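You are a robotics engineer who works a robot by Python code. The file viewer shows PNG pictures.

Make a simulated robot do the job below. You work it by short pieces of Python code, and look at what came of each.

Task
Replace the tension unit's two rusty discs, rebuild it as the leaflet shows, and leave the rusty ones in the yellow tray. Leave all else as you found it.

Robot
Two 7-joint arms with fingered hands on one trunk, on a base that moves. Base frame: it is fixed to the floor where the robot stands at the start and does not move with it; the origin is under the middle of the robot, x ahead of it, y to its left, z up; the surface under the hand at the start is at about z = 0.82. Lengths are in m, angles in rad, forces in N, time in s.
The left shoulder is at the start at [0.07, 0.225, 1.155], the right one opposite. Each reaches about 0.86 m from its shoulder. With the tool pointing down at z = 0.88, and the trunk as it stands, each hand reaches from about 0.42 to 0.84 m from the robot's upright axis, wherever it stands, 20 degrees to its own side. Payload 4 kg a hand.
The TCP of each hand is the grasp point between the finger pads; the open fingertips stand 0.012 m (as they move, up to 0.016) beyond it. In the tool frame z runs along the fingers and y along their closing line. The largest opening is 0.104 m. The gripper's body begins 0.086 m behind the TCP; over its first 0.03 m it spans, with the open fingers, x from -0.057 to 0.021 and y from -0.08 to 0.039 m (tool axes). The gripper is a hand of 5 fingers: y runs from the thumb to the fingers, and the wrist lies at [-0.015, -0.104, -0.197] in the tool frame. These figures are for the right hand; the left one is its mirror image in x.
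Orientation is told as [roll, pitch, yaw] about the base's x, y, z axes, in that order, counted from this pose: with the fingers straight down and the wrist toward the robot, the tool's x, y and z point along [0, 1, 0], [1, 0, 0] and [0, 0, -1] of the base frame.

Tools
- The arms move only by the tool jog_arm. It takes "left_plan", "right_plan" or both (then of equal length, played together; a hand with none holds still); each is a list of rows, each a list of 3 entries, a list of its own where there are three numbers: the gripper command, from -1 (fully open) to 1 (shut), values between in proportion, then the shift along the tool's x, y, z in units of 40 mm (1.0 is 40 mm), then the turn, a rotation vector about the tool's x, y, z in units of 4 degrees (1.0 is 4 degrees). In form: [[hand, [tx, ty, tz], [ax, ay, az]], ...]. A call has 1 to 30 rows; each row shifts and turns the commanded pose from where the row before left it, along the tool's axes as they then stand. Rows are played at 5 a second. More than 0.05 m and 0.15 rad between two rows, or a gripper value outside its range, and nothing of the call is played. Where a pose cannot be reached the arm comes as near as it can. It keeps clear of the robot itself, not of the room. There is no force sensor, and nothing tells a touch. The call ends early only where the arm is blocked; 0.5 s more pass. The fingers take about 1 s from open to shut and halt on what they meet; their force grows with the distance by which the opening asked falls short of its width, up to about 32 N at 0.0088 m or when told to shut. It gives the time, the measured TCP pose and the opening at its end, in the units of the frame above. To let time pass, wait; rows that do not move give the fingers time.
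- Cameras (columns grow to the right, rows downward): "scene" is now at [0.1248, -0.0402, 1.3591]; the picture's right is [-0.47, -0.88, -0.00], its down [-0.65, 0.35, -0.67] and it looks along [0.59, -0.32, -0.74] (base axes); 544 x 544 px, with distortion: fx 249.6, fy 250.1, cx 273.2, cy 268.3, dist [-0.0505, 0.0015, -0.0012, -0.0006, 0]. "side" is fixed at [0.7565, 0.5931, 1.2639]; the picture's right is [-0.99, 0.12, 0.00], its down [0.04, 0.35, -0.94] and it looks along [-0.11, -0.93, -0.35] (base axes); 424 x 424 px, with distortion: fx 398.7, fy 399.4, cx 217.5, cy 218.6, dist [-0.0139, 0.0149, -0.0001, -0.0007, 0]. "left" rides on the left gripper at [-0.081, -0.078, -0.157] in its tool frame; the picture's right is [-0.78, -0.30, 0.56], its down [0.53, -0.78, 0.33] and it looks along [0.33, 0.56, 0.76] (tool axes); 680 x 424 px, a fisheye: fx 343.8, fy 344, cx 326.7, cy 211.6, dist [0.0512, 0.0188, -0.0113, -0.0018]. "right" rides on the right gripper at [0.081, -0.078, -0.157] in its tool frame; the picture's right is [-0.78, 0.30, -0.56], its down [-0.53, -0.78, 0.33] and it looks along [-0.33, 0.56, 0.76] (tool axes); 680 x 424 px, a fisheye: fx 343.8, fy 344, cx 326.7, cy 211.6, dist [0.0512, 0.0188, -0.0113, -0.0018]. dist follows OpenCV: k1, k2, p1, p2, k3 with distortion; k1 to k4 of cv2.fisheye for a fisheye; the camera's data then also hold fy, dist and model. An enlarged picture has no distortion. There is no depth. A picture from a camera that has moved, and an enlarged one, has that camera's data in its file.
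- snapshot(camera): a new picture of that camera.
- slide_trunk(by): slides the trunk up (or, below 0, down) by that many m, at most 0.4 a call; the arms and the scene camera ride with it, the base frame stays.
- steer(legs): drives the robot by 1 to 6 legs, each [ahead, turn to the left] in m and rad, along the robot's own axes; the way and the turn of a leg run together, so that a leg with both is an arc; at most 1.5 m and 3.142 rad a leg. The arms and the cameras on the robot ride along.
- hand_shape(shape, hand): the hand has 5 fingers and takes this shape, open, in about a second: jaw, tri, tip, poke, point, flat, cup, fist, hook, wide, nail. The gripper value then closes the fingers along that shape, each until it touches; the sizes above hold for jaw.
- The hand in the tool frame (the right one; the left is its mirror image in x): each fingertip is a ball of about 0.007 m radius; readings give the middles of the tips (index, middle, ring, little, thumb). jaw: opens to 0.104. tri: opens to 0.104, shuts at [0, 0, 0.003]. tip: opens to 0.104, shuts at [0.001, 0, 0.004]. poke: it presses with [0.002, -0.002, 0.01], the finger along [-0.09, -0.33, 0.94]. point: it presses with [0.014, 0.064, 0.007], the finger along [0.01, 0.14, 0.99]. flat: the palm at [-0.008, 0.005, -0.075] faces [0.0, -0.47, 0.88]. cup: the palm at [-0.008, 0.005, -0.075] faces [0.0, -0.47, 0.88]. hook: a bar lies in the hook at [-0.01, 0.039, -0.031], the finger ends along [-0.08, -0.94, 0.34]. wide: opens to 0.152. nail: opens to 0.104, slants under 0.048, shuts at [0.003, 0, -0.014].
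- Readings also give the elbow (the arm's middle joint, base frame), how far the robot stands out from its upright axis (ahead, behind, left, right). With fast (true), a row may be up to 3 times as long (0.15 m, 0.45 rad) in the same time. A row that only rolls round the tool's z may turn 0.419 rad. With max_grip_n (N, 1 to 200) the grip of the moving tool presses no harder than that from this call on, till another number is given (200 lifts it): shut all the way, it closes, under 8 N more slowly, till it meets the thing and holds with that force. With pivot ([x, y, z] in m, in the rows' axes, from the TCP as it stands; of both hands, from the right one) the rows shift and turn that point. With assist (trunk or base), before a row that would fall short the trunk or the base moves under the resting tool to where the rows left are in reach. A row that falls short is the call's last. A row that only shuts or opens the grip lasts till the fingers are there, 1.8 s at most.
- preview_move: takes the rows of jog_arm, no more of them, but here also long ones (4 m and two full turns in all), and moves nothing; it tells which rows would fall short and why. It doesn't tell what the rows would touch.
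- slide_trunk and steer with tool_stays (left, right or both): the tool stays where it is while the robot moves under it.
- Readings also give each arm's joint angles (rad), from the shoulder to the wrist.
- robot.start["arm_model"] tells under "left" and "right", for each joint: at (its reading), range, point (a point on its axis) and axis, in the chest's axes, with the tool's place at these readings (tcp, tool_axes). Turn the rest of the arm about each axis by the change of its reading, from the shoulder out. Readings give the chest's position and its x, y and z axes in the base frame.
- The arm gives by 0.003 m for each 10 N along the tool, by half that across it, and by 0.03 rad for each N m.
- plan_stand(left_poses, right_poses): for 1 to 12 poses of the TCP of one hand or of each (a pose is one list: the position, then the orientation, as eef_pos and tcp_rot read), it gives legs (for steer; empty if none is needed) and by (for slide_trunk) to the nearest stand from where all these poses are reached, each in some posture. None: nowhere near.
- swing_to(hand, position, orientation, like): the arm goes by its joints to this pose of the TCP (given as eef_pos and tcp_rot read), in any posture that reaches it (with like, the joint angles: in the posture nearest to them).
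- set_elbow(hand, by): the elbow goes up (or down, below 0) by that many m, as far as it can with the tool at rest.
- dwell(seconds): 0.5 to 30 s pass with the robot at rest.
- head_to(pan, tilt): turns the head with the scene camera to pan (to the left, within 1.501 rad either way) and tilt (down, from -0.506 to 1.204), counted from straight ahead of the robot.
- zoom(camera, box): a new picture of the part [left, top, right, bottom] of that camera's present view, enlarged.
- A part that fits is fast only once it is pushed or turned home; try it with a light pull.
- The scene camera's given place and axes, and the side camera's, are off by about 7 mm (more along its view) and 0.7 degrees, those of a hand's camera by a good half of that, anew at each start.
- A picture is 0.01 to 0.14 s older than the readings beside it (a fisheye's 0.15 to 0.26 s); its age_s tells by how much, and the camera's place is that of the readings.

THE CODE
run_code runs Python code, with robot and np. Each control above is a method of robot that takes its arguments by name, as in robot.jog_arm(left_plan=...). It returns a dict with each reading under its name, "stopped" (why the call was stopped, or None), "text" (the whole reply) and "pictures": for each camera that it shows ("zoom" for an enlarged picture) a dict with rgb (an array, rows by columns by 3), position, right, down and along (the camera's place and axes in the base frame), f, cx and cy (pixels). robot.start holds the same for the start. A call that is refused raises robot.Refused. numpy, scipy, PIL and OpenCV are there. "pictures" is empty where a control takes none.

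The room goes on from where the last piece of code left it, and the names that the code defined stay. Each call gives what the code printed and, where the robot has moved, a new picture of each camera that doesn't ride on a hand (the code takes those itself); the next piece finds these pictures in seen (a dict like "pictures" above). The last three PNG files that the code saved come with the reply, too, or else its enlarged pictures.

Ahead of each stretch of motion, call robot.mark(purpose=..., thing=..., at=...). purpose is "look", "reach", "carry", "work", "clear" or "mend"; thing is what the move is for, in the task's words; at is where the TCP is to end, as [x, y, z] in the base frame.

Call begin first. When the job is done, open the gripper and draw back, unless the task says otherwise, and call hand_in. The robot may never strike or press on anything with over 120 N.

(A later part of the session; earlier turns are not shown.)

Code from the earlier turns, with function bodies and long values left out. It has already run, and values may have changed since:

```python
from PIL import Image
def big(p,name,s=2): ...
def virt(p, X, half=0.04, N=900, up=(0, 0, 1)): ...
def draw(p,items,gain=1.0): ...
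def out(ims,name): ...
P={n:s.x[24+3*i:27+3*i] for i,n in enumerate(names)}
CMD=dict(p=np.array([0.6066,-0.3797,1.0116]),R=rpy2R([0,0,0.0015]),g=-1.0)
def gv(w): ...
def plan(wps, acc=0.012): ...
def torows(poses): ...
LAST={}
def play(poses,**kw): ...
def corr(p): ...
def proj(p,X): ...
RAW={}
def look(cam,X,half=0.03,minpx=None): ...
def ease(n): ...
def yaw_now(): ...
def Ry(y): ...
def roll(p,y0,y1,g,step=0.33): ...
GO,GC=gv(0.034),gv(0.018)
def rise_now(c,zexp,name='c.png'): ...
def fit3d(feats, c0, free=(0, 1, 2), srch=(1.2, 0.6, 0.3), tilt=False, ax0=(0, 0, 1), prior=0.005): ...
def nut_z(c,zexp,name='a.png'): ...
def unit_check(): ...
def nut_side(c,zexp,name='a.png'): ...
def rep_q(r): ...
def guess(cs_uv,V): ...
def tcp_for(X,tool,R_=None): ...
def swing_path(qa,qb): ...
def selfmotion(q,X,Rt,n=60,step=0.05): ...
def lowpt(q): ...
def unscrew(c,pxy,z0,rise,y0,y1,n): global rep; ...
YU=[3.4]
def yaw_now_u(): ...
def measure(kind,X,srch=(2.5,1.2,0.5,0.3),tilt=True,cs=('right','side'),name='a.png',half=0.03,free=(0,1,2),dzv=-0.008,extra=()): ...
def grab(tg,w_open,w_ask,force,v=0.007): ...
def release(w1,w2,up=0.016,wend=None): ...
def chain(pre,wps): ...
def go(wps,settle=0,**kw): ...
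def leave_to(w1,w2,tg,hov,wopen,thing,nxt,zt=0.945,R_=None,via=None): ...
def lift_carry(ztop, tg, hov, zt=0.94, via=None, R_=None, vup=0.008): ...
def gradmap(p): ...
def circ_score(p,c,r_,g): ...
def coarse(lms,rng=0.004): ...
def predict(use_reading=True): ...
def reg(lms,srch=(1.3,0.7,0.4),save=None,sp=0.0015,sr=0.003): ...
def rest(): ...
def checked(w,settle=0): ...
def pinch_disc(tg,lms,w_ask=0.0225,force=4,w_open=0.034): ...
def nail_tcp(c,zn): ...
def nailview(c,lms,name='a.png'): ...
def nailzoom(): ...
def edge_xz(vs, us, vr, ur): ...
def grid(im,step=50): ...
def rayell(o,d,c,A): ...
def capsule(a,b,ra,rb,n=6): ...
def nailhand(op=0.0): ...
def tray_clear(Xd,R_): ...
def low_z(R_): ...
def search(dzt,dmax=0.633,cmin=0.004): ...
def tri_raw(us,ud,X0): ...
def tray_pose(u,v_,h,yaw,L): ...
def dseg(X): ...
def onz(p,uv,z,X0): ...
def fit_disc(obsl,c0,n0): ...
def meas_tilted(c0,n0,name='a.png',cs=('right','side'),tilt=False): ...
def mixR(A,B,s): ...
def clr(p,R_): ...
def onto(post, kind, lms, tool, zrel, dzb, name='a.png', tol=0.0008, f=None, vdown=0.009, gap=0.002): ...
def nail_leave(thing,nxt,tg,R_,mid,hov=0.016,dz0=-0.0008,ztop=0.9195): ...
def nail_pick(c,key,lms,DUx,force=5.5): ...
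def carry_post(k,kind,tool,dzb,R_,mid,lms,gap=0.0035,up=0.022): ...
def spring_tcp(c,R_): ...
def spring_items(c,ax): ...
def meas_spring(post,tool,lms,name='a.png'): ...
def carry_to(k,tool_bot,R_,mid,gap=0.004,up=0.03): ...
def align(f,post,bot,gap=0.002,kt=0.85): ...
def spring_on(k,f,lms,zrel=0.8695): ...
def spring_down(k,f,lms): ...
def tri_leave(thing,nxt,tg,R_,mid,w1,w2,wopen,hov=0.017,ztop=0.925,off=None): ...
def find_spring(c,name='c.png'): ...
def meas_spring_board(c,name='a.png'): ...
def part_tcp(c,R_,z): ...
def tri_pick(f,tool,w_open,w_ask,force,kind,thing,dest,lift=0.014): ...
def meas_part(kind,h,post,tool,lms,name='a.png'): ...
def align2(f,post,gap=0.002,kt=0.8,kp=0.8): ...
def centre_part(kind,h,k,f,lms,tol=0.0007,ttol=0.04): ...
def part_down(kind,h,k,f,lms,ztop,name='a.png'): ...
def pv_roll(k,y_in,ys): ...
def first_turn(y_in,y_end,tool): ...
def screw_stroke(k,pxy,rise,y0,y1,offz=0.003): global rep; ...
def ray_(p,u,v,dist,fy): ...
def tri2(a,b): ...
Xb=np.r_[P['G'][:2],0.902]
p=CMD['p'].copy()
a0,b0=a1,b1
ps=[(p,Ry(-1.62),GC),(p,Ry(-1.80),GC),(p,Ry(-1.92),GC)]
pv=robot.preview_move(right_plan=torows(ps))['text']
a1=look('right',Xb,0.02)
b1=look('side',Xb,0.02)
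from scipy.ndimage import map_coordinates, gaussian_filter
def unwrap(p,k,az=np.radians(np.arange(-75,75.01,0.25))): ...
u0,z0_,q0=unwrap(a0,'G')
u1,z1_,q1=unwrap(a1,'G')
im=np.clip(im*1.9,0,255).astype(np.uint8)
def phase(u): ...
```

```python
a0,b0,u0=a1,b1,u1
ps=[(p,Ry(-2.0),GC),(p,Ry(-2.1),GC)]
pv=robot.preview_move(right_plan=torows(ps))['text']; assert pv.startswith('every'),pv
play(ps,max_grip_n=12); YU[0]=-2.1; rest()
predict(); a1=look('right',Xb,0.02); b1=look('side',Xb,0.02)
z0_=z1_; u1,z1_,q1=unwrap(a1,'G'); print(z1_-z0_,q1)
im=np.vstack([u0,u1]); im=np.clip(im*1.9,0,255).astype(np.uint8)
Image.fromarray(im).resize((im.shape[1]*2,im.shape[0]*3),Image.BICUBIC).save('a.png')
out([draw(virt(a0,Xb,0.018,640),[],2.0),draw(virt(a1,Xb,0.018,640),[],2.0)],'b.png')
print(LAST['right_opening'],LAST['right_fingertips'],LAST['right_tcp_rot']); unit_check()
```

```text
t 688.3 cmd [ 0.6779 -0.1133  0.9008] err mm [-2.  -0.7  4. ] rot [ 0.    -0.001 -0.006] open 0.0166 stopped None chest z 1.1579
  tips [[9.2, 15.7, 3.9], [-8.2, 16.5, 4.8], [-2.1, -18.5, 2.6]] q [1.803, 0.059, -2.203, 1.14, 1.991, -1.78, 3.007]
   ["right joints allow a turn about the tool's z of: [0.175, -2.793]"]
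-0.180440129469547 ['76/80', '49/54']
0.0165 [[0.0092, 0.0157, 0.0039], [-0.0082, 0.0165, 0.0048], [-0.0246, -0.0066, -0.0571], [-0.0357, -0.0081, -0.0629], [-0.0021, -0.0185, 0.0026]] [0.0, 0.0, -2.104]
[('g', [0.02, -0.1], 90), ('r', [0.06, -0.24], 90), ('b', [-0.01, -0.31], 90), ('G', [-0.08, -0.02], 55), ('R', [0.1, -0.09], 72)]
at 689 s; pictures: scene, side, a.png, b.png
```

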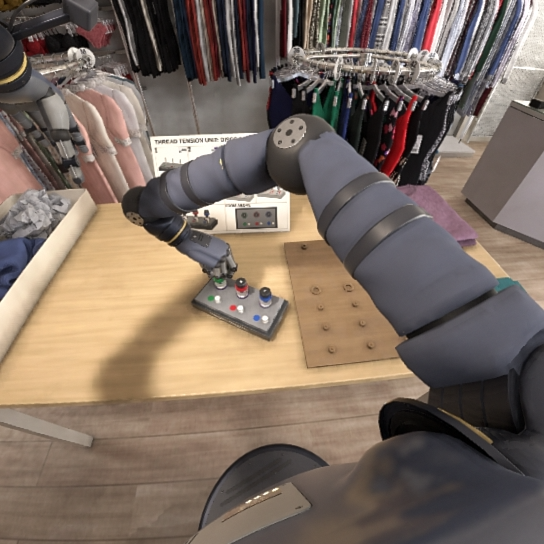

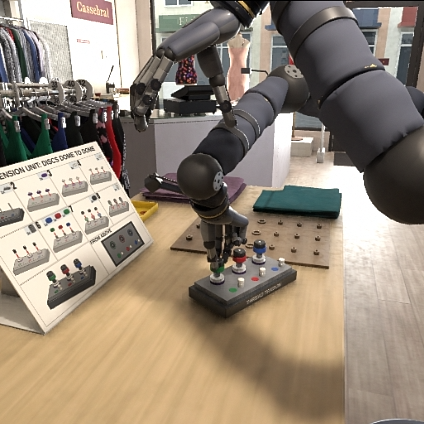

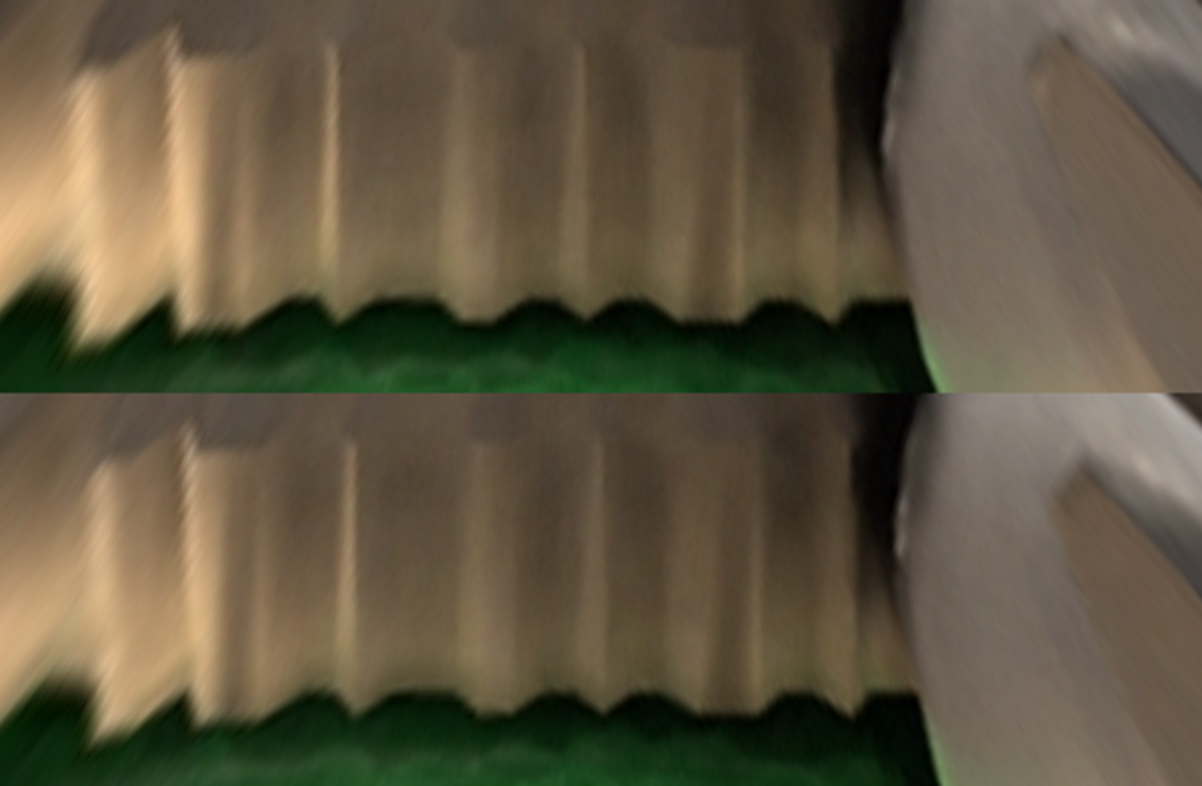

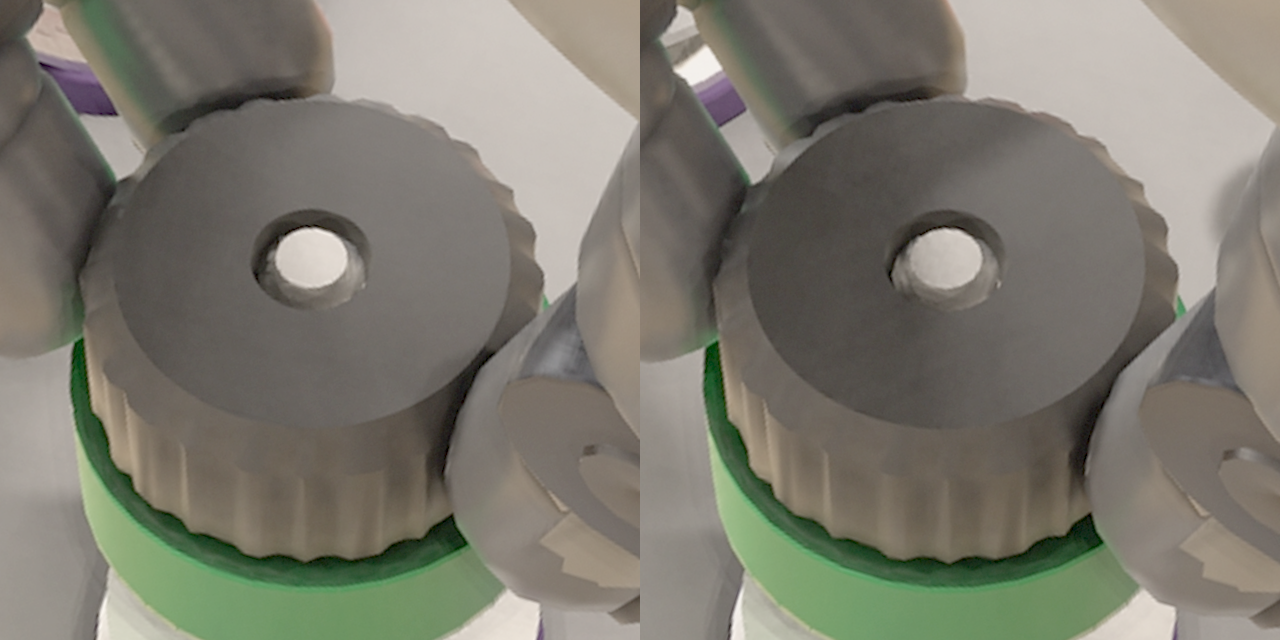

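```python
def tipdiff(p,k,rt=0.002):
    c0=np.r_[P[k][:2],0.9065]
    ft=fit3d([(p,0,.011,(-1,1),None),(p,0,.0033,(-1,0.3),(1,1,1))],c0,free=(0,1),srch=(2.0,1.0,0.5,0.3)); c=ft['c']
    tp=fit3d([(p,0,rt,(-1,1),(-1,-1,-1))],c,free=(0,1),srch=(0.6,0.4,0.25))
    o=corr(p)[0]; d=(o-c); el=np.arctan2(d[2],np.linalg.norm(d[:2])); u=d[:2]/np.linalg.norm(d[:2]); dd_=(tp['c']-c)[:2]
    return dict(tip_above_mm=round(float(-dd_@u*np.tan(el)*1000),3),lat=round(float(np.cross(u,dd_)*1000),3),q=ft['q']+tp['q'],el=round(np.degrees(el),1)),ft,tp
for a in (a0,a1):
    r_,ft,tp=tipdiff(a,'G'); print(r_)
out([draw(virt(a1,ft['c'],0.007,640),[(i,(0,255,0)) for i in ft['circs']+tp['circs']],1.3)],'a.png')
ims=[]
for k in 'RB':
    for cam in ('side','scene'):
        X=np.r_[P[k][:2],0.9065]; b=look(cam,X,0.015); r_,ft,tp=tipdiff(b,k); print(k,cam,r_,ft['c'])
        ims.append(draw(virt(b,ft['c'],0.013,400),[(i,(0,255,0)) for i in ft['circs']+tp['circs']],1.3))
out(ims,'b.png')
```

```text
{'tip_above_mm': 0.025, 'lat': 0.0, 'q': ['64/70', '54/54', '90/90'], 'el': np.float64(55.5)}
{'tip_above_mm': 0.078, 'lat': -0.03, 'q': ['76/80', '49/54', '90/90'], 'el': np.float64(55.5)}
R side {'tip_above_mm': 0.14, 'lat': 0.023, 'q': ['76/86', '27/41', '72/73'], 'el': np.float64(25.1)} [ 0.6238 -0.1511  0.9065]
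R scene {'tip_above_mm': 0.08, 'lat': -0.037, 'q': ['58/74', '16/52', '63/80'], 'el': np.float64(49.9)} [ 0.6237 -0.1512  0.9065]
B side {'tip_above_mm': 0.153, 'lat': 0.057, 'q': ['81/88', '27/39', '72/80'], 'el': np.float64(23.8)} [ 0.5722 -0.1887  0.9065]
B scene {'tip_above_mm': -0.063, 'lat': 0.039, 'q': ['45/79', '41/53', '81/90'], 'el': np.float64(52.6)} [ 0.5724 -0.189   0.9065]
at 689 s; pictures: a.png, b.png
```

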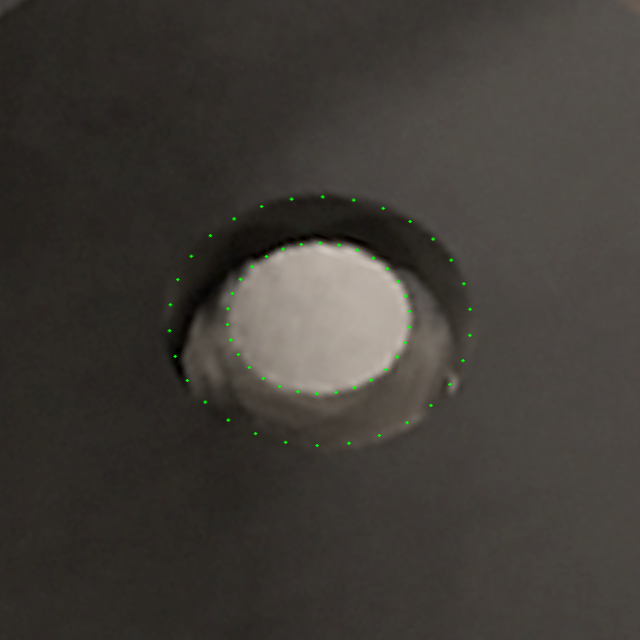

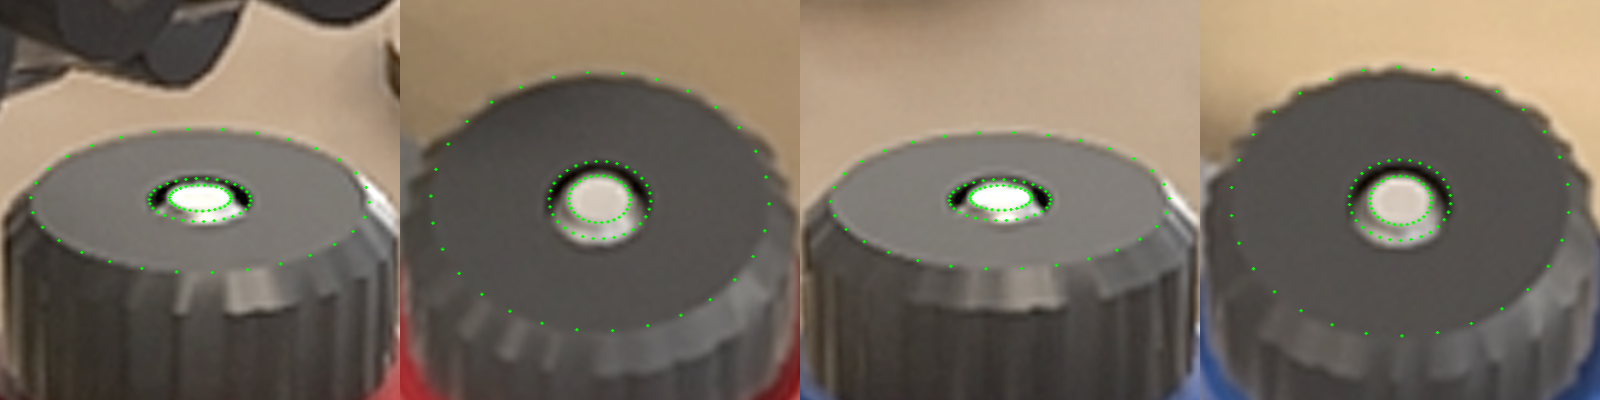

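```python
p=CMD['p'].copy()
play([(p+[0,0,0.0012],CMD['R'],GC),(p+[0,0,0.0024],CMD['R'],GC)],max_grip_n=12); rest()
predict(); a2=look('right',Xb,0.02); print('under pull',tipdiff(a2,'G')[0])
assert abs(tipdiff(a2,'G')[0]['tip_above_mm'])<0.3
p0=CMD['p'].copy()
robot.mark(purpose='clear',thing='nut',at=[0.66,-0.135,0.955])
keep=dict(CMD); CMD.update(g=gv(0.036)); ps=plan([dict(p=p0+[0,0,0.018],v=0.012,c=0.006),dict(p=p0+[-0.015,-0.02,0.05],R=Ry(-1.2),g=gv(0.05),v=0.045)]); CMD.update(keep)
ps=[(p0,CMD['R'],gv(0.028)),(p0,CMD['R'],gv(0.036))]+ps
pv=robot.preview_move(right_plan=torows(ps))['text']; assert pv.startswith('every'),pv
play(ps); rest()
ims=[]
for k in 'GRB':
    for rep_ in range(2):
        X=np.r_[P[k][:2],0.9065]; b=look('side',X,0.015+0.003*rep_); r_,ft,tp=tipdiff(b,k)
        fb=fit3d([(b,0,.011,(-1,1),None)],X.copy(),free=(0,2),srch=(1.0,0.6,0.3))
        print(k,r_,np.round(fb['c']*1000,2),fb['q'])
    ims.append(draw(virt(b,ft['c'],0.015,520),[],1.3))
out(ims,'b.png')
```

```text
t 689.3 cmd [ 0.6779 -0.1133  0.9032] err mm [-1.2  0.   2.2] rot [ 0.     0.    -0.004] open 0.0164 stopped None chest z 1.1574
  tips [[9.2, 15.7, 3.9], [-8.2, 16.5, 4.8], [-2.2, -19.4, 4.5]] q [1.806, 0.063, -2.199, 1.148, 1.99, -1.782, 3.009]
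   ["right joints allow a turn about the tool's z of: [0.175, -2.793]"]
under pull {'tip_above_mm': 0.051, 'lat': -0.016, 'q': ['70/76', '50/54', '90/90'], 'el': np.float64(55.7)}
t 693.9 cmd [ 0.6629 -0.1333  0.9532] err mm [-2.4 -1.6  3.6] rot [ 0.001 -0.001 -0.003] open 0.048 stopped None chest z 1.1544
  tips [[9.0, 32.0, 4.0], [-7.7, 30.9, 3.8], [-0.5, -31.7, 2.8]] q [2.037, 0.271, -2.164, 1.717, 1.587, -1.599, 2.506]
   ["right joints allow a turn about the tool's z of: [1.047, -1.92]"]
G {'tip_above_mm': 0.02, 'lat': 0.014, 'q': ['69/84', '32/47', '84/86'], 'el': np.float64(26.5)} [ 675.2  -113.4   906.48] ['67/84']
G {'tip_above_mm': 0.009, 'lat': 0.02, 'q': ['69/84', '32/49', '84/87'], 'el': np.float64(26.5)} [ 675.2  -113.4   906.47] ['65/84']
R {'tip_above_mm': 0.149, 'lat': 0.022, 'q': ['76/86', '27/41', '78/84'], 'el': np.float64(25.1)} [ 623.8  -151.13  906.48] ['79/87']
R {'tip_above_mm': 0.151, 'lat': 0.019, 'q': ['76/86', '27/41', '78/84'], 'el': np.float64(25.1)} [ 623.79 -151.13  906.48] ['79/87']
B {'tip_above_mm': 0.156, 'lat': 0.05, 'q': ['80/88', '28/40', '74/83'], 'el': np.float64(23.8)} [ 572.21 -188.79  906.44] ['80/87']
B {'tip_above_mm': 0.156, 'lat': 0.046, 'q': ['80/88', '28/40', '74/83'], 'el': np.float64(23.8)} [ 572.2  -188.79  906.44] ['80/88']
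at 694 s; pictures: scene, side, b.png
```

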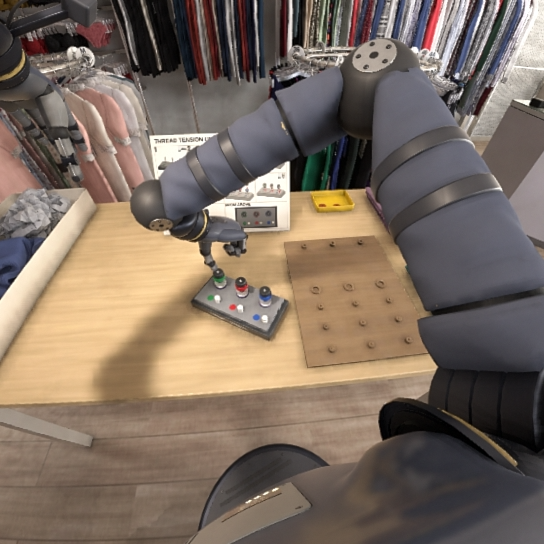

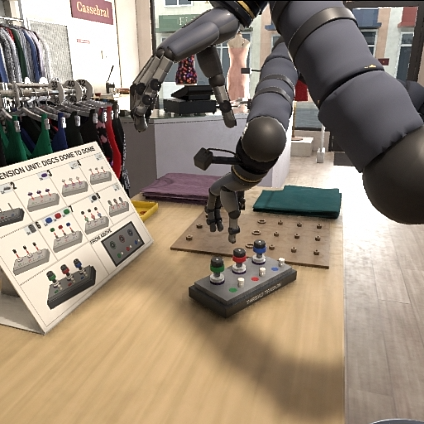

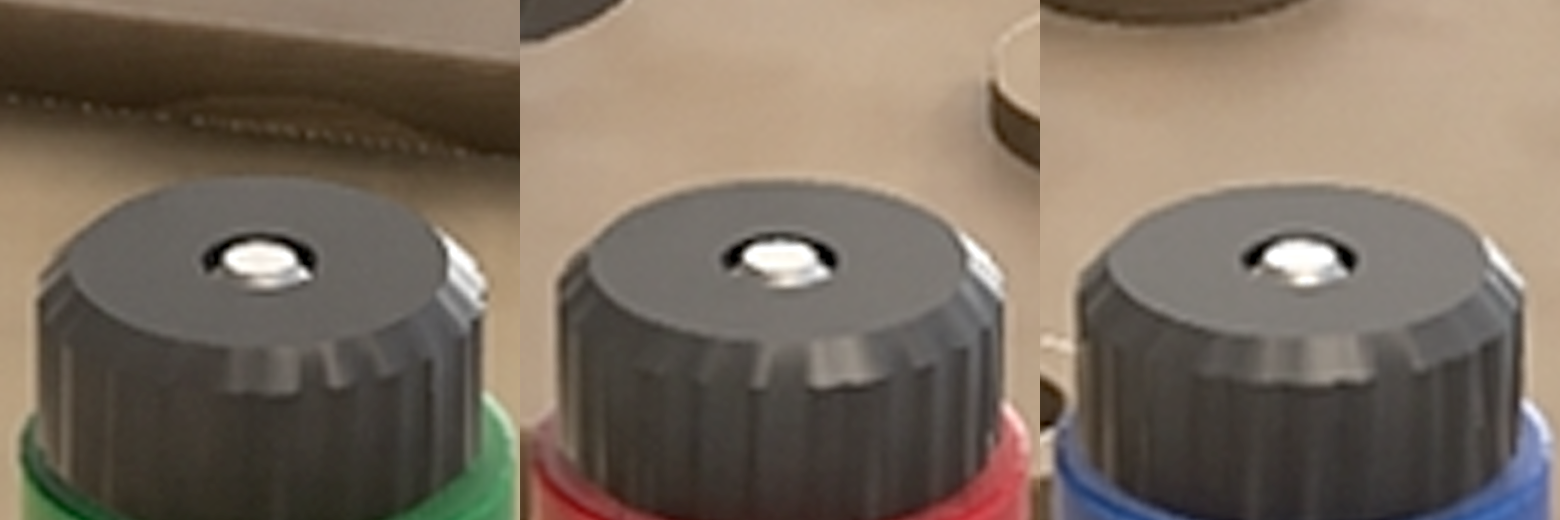

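```python
predict(); ims=[]
for k in 'GRB':
    X=np.r_[P[k][:2],0.9065]; a=look('right',X,0.018)
    if a is None: print(k,'out of view'); continue
    try:
        r_,ft,tp=tipdiff(a,k); print(k,r_)
        ims.append(draw(virt(a,ft['c'],0.015,520),[(i,(0,255,0)) for i in ft['circs']+tp['circs']],1.3))
    except Exception as e:
        print(k,e); ims.append(draw(virt(a,X,0.015,520),[],1.3))
out(ims,'a.png')
ims=[]
for k in 'GRB':
    X=np.r_[P[k][:2],0.9065]; b=look('side',X,0.015); v=virt(b,X,0.006,520); ims.append(draw(v,[],1.0))
    g=v['rgb'][:,245:275].astype(float).mean((1,2)); print(k,np.round(g[170:350:6]).astype(int).tolist())
out(ims,'b.png')
big(RAW['right'],'c.png')
```

```text
G {'tip_above_mm': 0.041, 'lat': 0.005, 'q': ['85/85', '54/54', '90/90'], 'el': np.float64(68.2)}
R {'tip_above_mm': 0.207, 'lat': -0.006, 'q': ['74/75', '54/54', '90/90'], 'el': np.float64(55.9)}
B {'tip_above_mm': 0.0, 'lat': 0.0, 'q': ['0/0', '0/0', '0/0'], 'el': np.float64(45.9)}
G [82, 83, 83, 68, 37, 26, 45, 85, 149, 206, 246, 250, 242, 237, 232, 232, 237, 241, 245, 238, 208, 176, 165, 184, 188, 167, 132, 96, 70, 57]
R [92, 99, 101, 83, 51, 40, 63, 107, 168, 219, 255, 255, 248, 244, 246, 249, 252, 253, 242, 221, 201, 191, 189, 193, 207, 196, 153, 104, 77, 79]
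B [111, 110, 103, 93, 76, 61, 78, 128, 187, 234, 249, 254, 255, 254, 253, 254, 253, 251, 247, 240, 230, 222, 226, 243, 246, 208, 153, 105, 88, 89]
at 694 s; pictures: a.png, b.png, c.png
```

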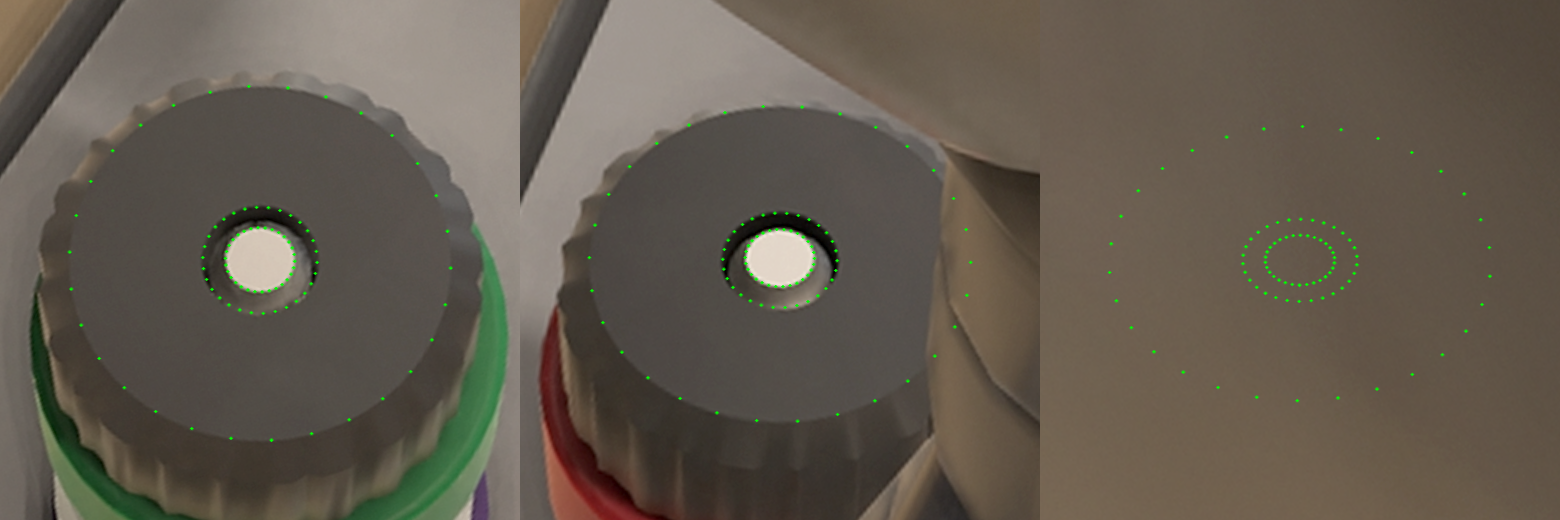

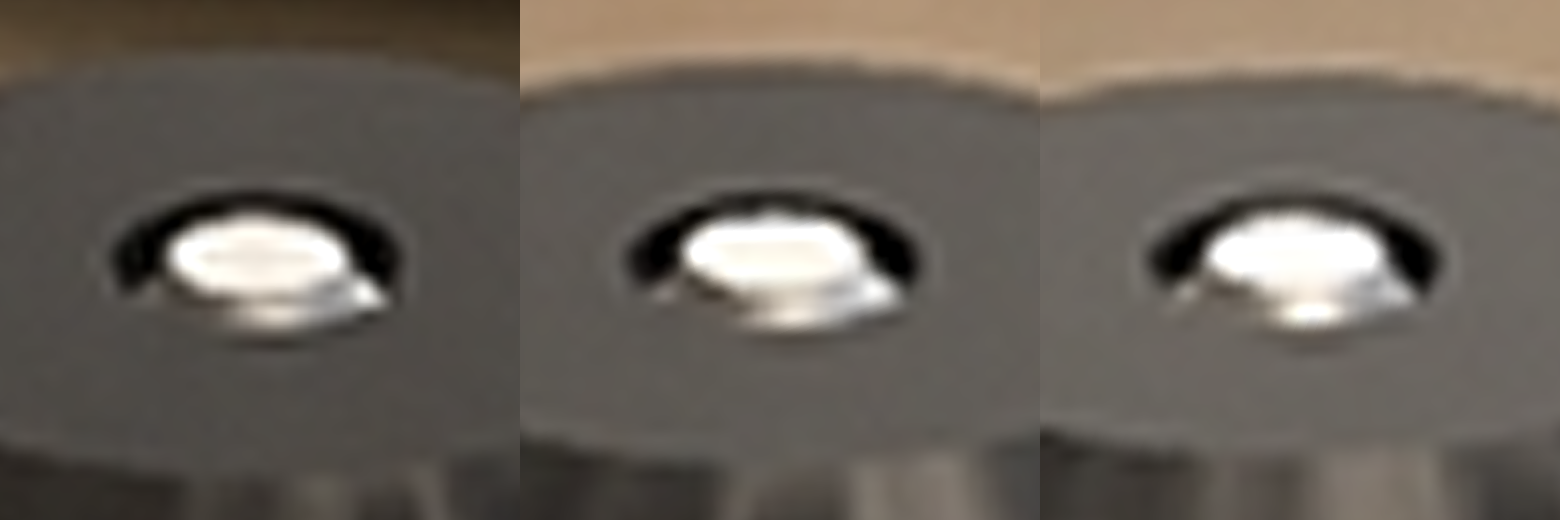

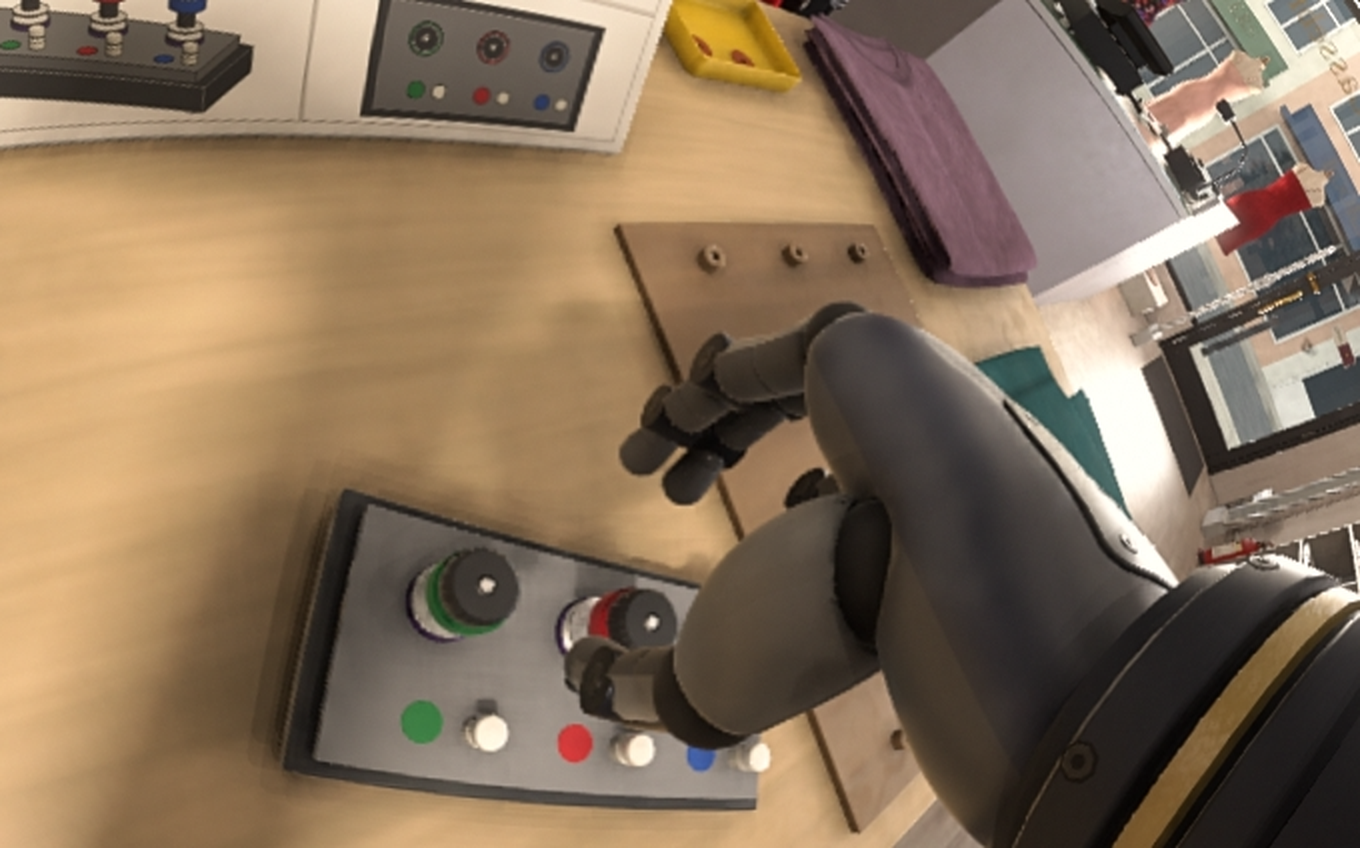

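```python
ims=[];ims2=[]
for k in 'GRB':
    X=np.r_[P[k][:2],0.885]; b=look('side',X,0.03); v=virt(b,X,0.028,640); ims.append(draw(v,[],1.25))
    s=look('scene',X,0.03); ims2.append(draw(virt(s,X,0.028,640),[],1.25))
    # edge heights along the near side of the cap
    zs=np.linspace(0.880,0.900,201); o=corr(b)[0]; a_=np.arctan2(o[1]-P[k][1],o[0]-P[k][0])
    prof=[]
    for z in zs:
        A=a_+np.linspace(-0.4,0.4,15); Xs=np.stack([P[k][0]+0.014*np.cos(A),P[k][1]+0.014*np.sin(A),np.full(15,z)],-1); U=proj(b,Xs)
        c=np.stack([map_coordinates(b['rgb'][:,:,j].astype(float),[U[:,1],U[:,0]],order=1) for j in range(3)],-1).mean(0); prof.append(c)
    prof=np.array(prof); ch='RGB'.index(k); sat=prof[:,ch]-prof[:,[j for j in range(3) if j!=ch]].mean(1); g=np.gradient(gaussian_filter(sat,2))
    print(k,'cap edges z mm',round(zs[np.argmax(g)]*1000,2),round(zs[np.argmin(g)]*1000,2))
out(ims,'a.png'); out(ims2,'b.png')
```

```text
G cap edges z mm 884.4 894.4
R cap edges z mm 884.6 895.5
B cap edges z mm 885.0 895.2
at 694 s; pictures: a.png, b.png
```

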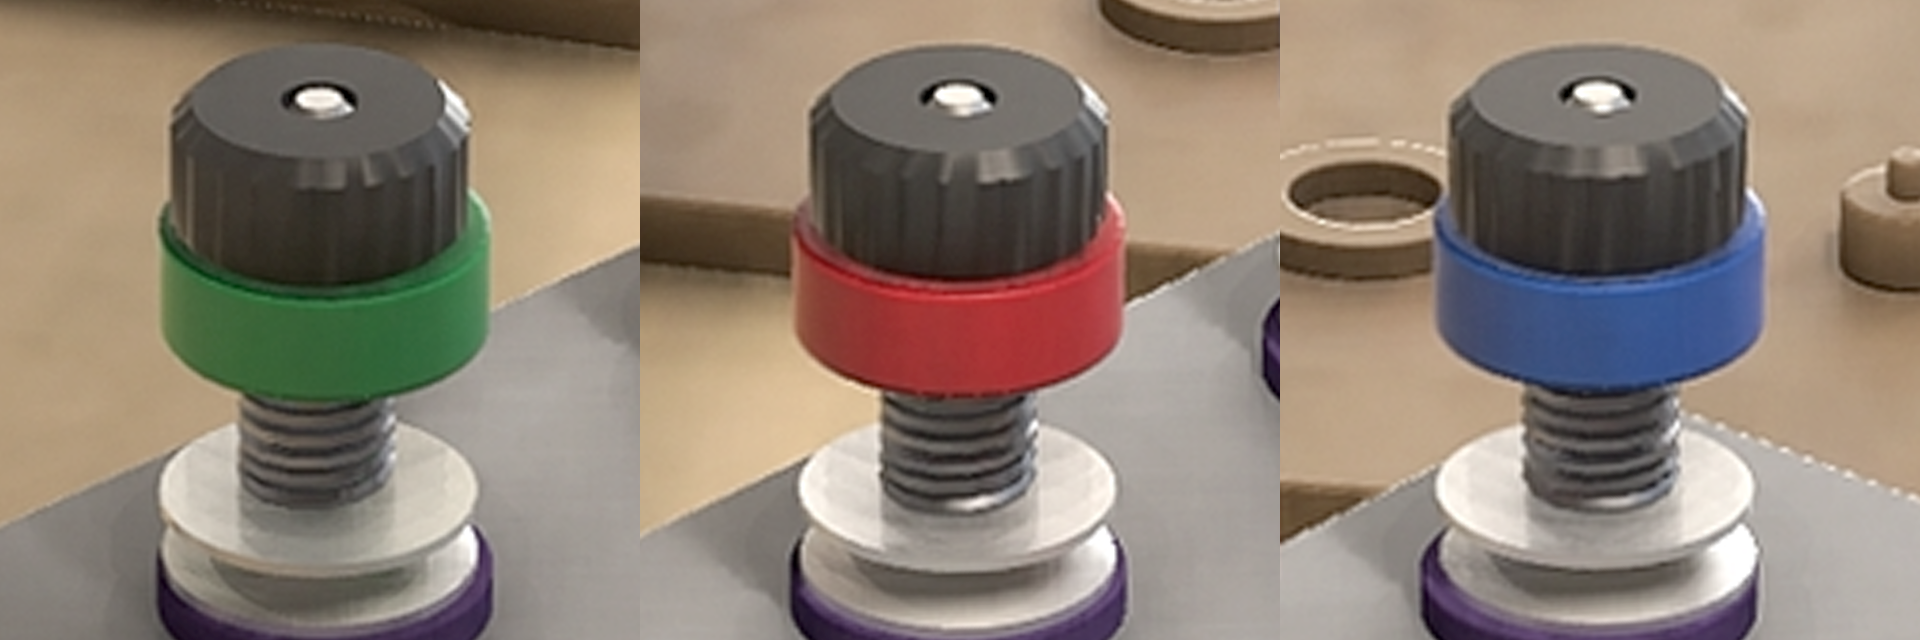

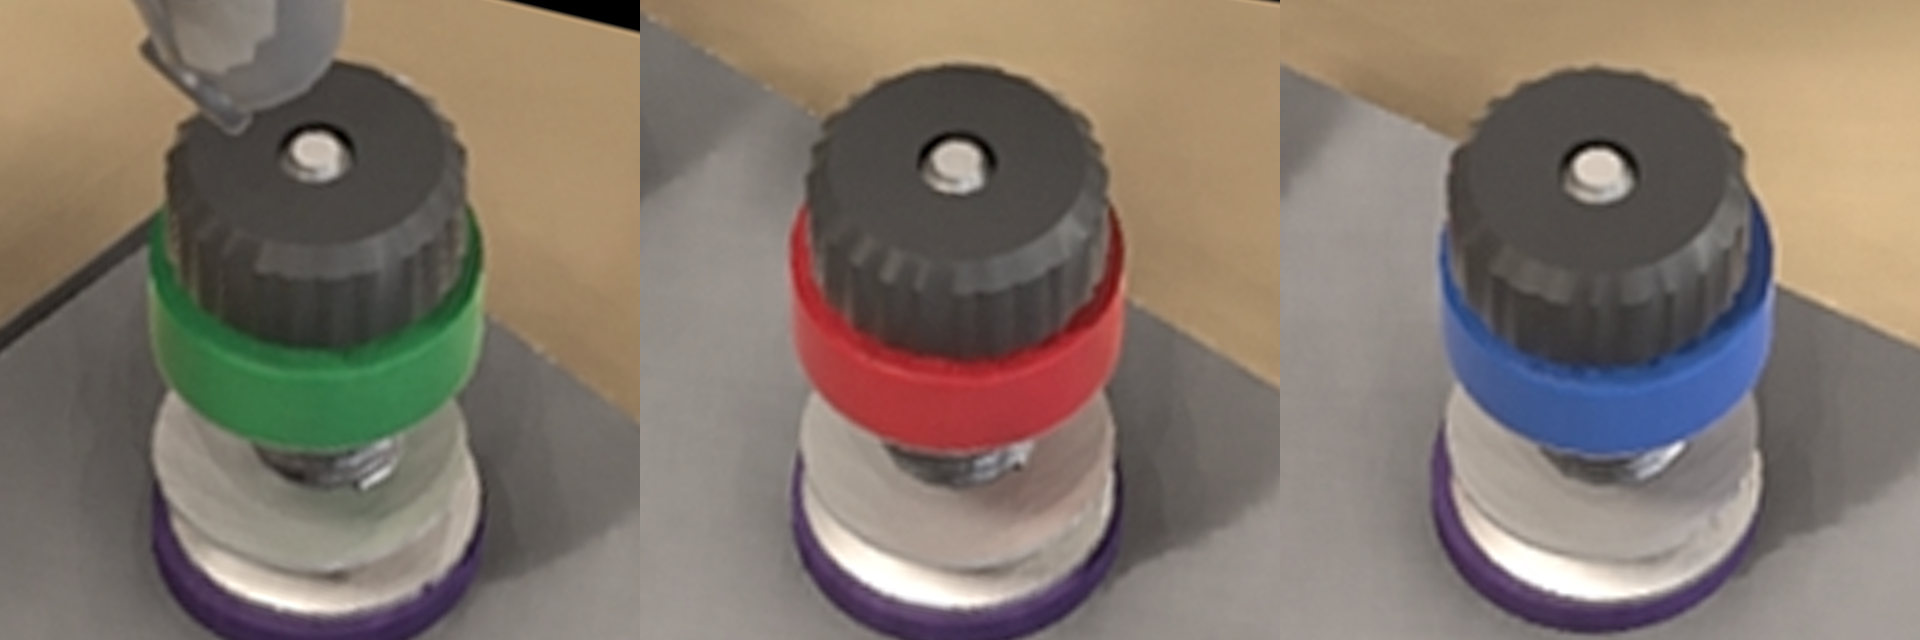

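```python
pG=np.array([0.6779,-0.1133,0.9064-0.0019-0.0036])
robot.mark(purpose='work',thing='nut',at=[float(P['G'][0]),float(P['G'][1]),0.9045])
w=[dict(p=pG+[0,0,0.022],R=Ry(0.6),g=gv(0.036),v=0.045,c=0.006),dict(p=pG,g=GO,v=0.008)]
ps=plan(w); ps+=[(pG,Ry(0.6),gv(0.025)),(pG,Ry(0.6),GC),(pG,Ry(0.6),GC)]
pv=robot.preview_move(right_plan=torows(ps))['text']; assert pv.startswith('every'),pv
play(ps,max_grip_n=12); YU[0]=0.6
predict(); a0=look('right',Xb,0.02); print(tipdiff(a0,'G')[0]); u0,z0_,q0=unwrap(a0,'G')
play(roll(pG,0.6,-1.1,GC,0.25)); YU[0]=-1.1; rest()
predict(); a1=look('right',Xb,0.02); b1=look('side',Xb,0.02); print(tipdiff(a1,'G')[0]); u1,z1_,q1=unwrap(a1,'G'); print(z1_-z0_)
im=np.vstack([u0,u1]); im=np.clip(im*1.9,0,255).astype(np.uint8)
Image.fromarray(im).resize((im.shape[1]*2,im.shape[0]*3),Image.BICUBIC).save('a.png')
out([draw(virt(a0,Xb,0.018,640),[],2.0),draw(virt(a1,Xb,0.018,640),[],2.0)],'b.png')
print(LAST['right_opening'],LAST['right_fingertips']); unit_check()
```

```text
t 700.4 cmd [ 0.6779 -0.1133  0.9009] err mm [-1.4 -2.4  1.7] rot [-0.001 -0.003 -0.003] open 0.0216 stopped None chest z 1.1534
  tips [[8.9, 17.8, 4.0], [-8.8, 16.2, 2.9], [-0.1, -16.0, 1.7]] q [1.909, 0.709, -2.18, 1.908, 1.173, -0.611, 0.852]
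   ["right joints allow a turn about the tool's z of: [2.618, -0.175]"]
{'tip_above_mm': 0.05, 'lat': 0.007, 'q': ['72/76', '50/54', '83/86'], 'el': np.float64(54.8)}
t 702.7 cmd [ 0.6779 -0.1133  0.9009] err mm [-2.1 -2.   4.1] rot [ 0.001 -0.004 -0.004] open 0.015 stopped None chest z 1.156
  tips [[8.6, 15.2, 4.4], [-9.1, 16.2, 4.1], [-1.8, -16.2, 3.4]] q [1.752, 0.295, -1.976, 1.653, 1.302, -1.705, 2.452]
   ["right joints allow a turn about the tool's z of: [0.873, -1.92]"]
{'tip_above_mm': 0.172, 'lat': 0.018, 'q': ['71/80', '53/54', '90/90'], 'el': np.float64(55.6)}
-1.7048542785619463
0.0151 [[0.0086, 0.0152, 0.0044], [-0.0091, 0.0162, 0.0041], [-0.0251, -0.0069, -0.059], [-0.0354, -0.0082, -0.0655], [-0.0025, -0.0164, 0.003]]
[('g', [0.02, -0.1], 90), ('r', [0.07, -0.25], 90), ('b', [-0.0, -0.3], 90), ('G', [0.06, 0.02], 90), ('R', [0.11, -0.23], 90)]
at 703 s; pictures: scene, side, a.png, b.png
```

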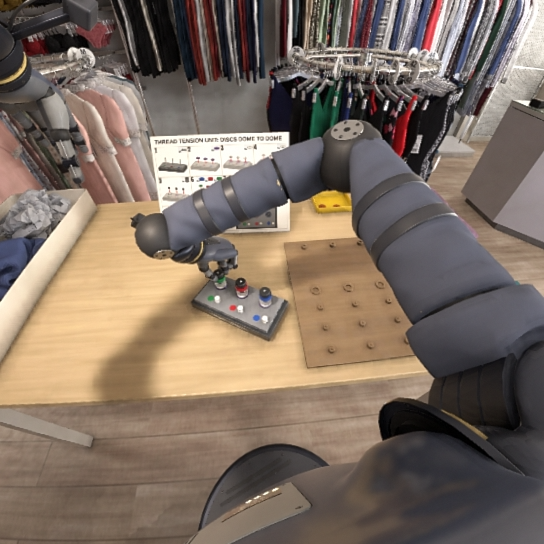

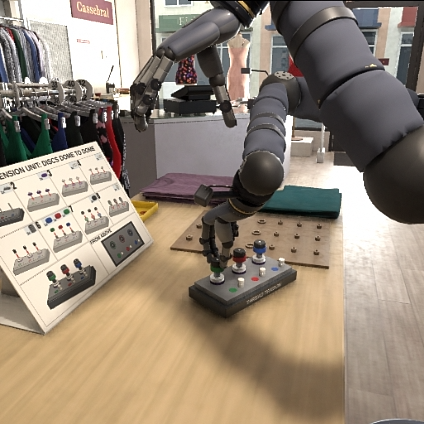

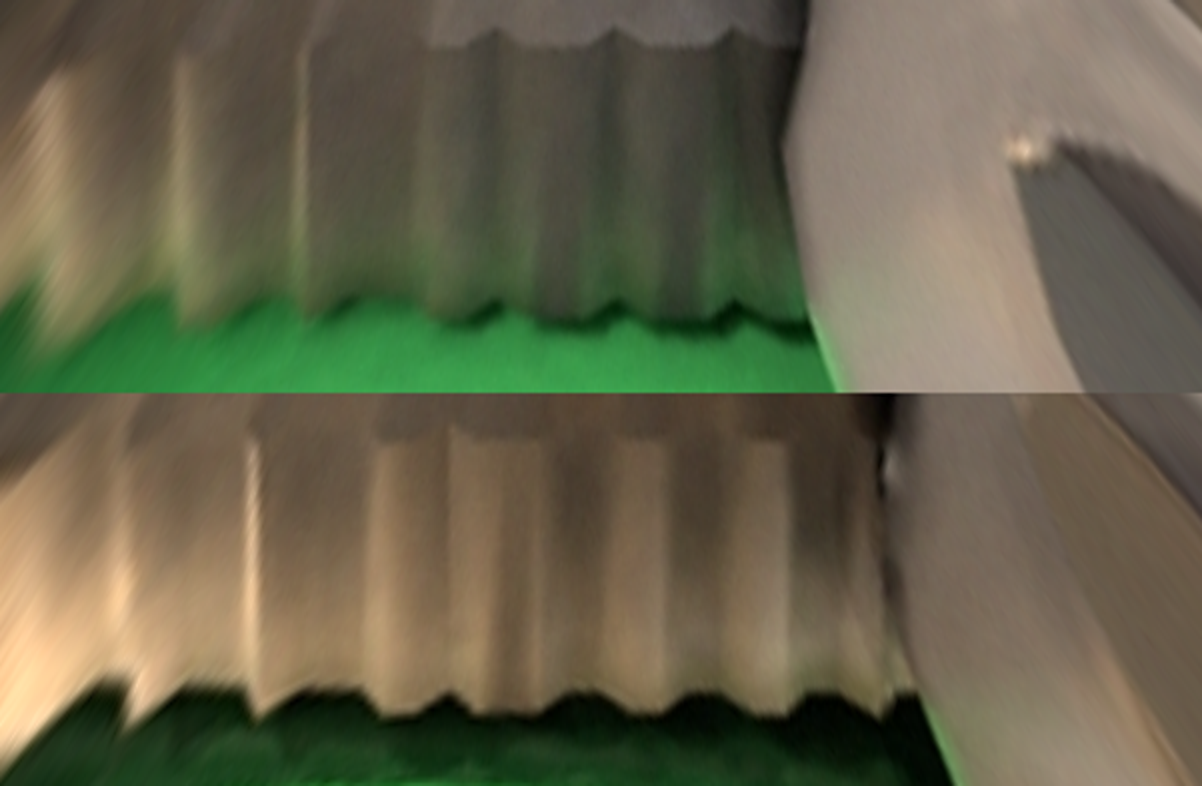

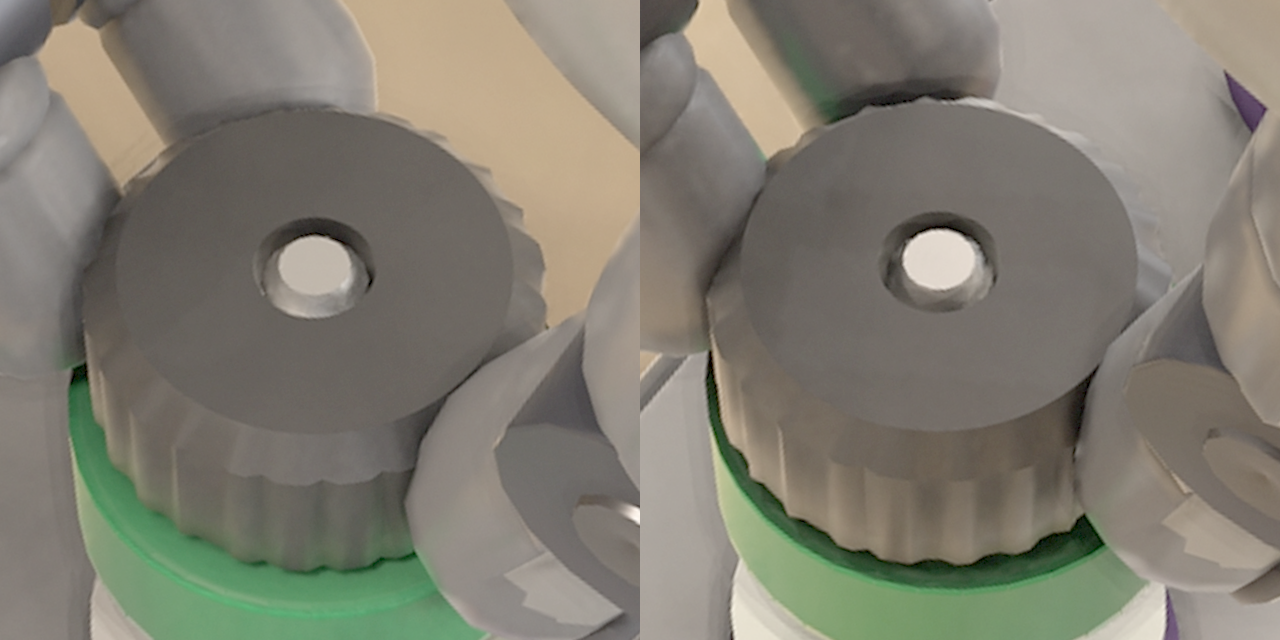

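```python
a0,b0,u0,z0_=a1,b1,u1,z1_
ps=[(pG,Ry(-1.2),GC),(pG,Ry(-1.3),GC)]
play(ps,max_grip_n=12); YU[0]=-1.3; rest()
predict(); a1=look('right',Xb,0.02); b1=look('side',Xb,0.02); print(tipdiff(a1,'G')[0]); u1,z1_,q1=unwrap(a1,'G'); print(z1_-z0_)
im=np.vstack([u0,u1]); im=np.clip(im*1.9,0,255).astype(np.uint8)
Image.fromarray(im).resize((im.shape[1]*2,im.shape[0]*3),Image.BICUBIC).save('a.png')
out([draw(virt(b0,Xb,0.016,640),[],2.2),draw(virt(b1,Xb,0.016,640),[],2.2)],'b.png')
print(LAST['right_opening'],LAST['right_fingertips']); unit_check()
```

```text
t 704.0 cmd [ 0.6779 -0.1133  0.9009] err mm [-1.3 -0.5  4.1] rot [-0.    -0.002 -0.003] open 0.0167 stopped None chest z 1.1584
  tips [[8.6, 15.2, 4.4], [-9.1, 16.2, 4.1], [-0.6, -17.4, 3.4]] q [1.723, 0.255, -1.944, 1.552, 1.379, -1.785, 2.569]
   ["right joints allow a turn about the tool's z of: [0.698, -2.094]"]
{'tip_above_mm': 0.143, 'lat': -0.0, 'q': ['71/75', '52/54', '90/90'], 'el': np.float64(55.4)}
-0.20964862098281145
0.0171 [[0.0086, 0.0152, 0.0044], [-0.0091, 0.0162, 0.0041], [-0.0247, -0.0076, -0.0556], [-0.0358, -0.0079, -0.0628], [-0.0006, -0.0174, 0.0034]]
[('g', [0.02, -0.09], 90), ('r', [0.07, -0.24], 90), ('b', [-0.0, -0.3], 90), ('G', [0.1, 0.05], 63), ('R', [0.1, -0.13], 75)]
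at 704 s; pictures: scene, side, a.png, b.png
```

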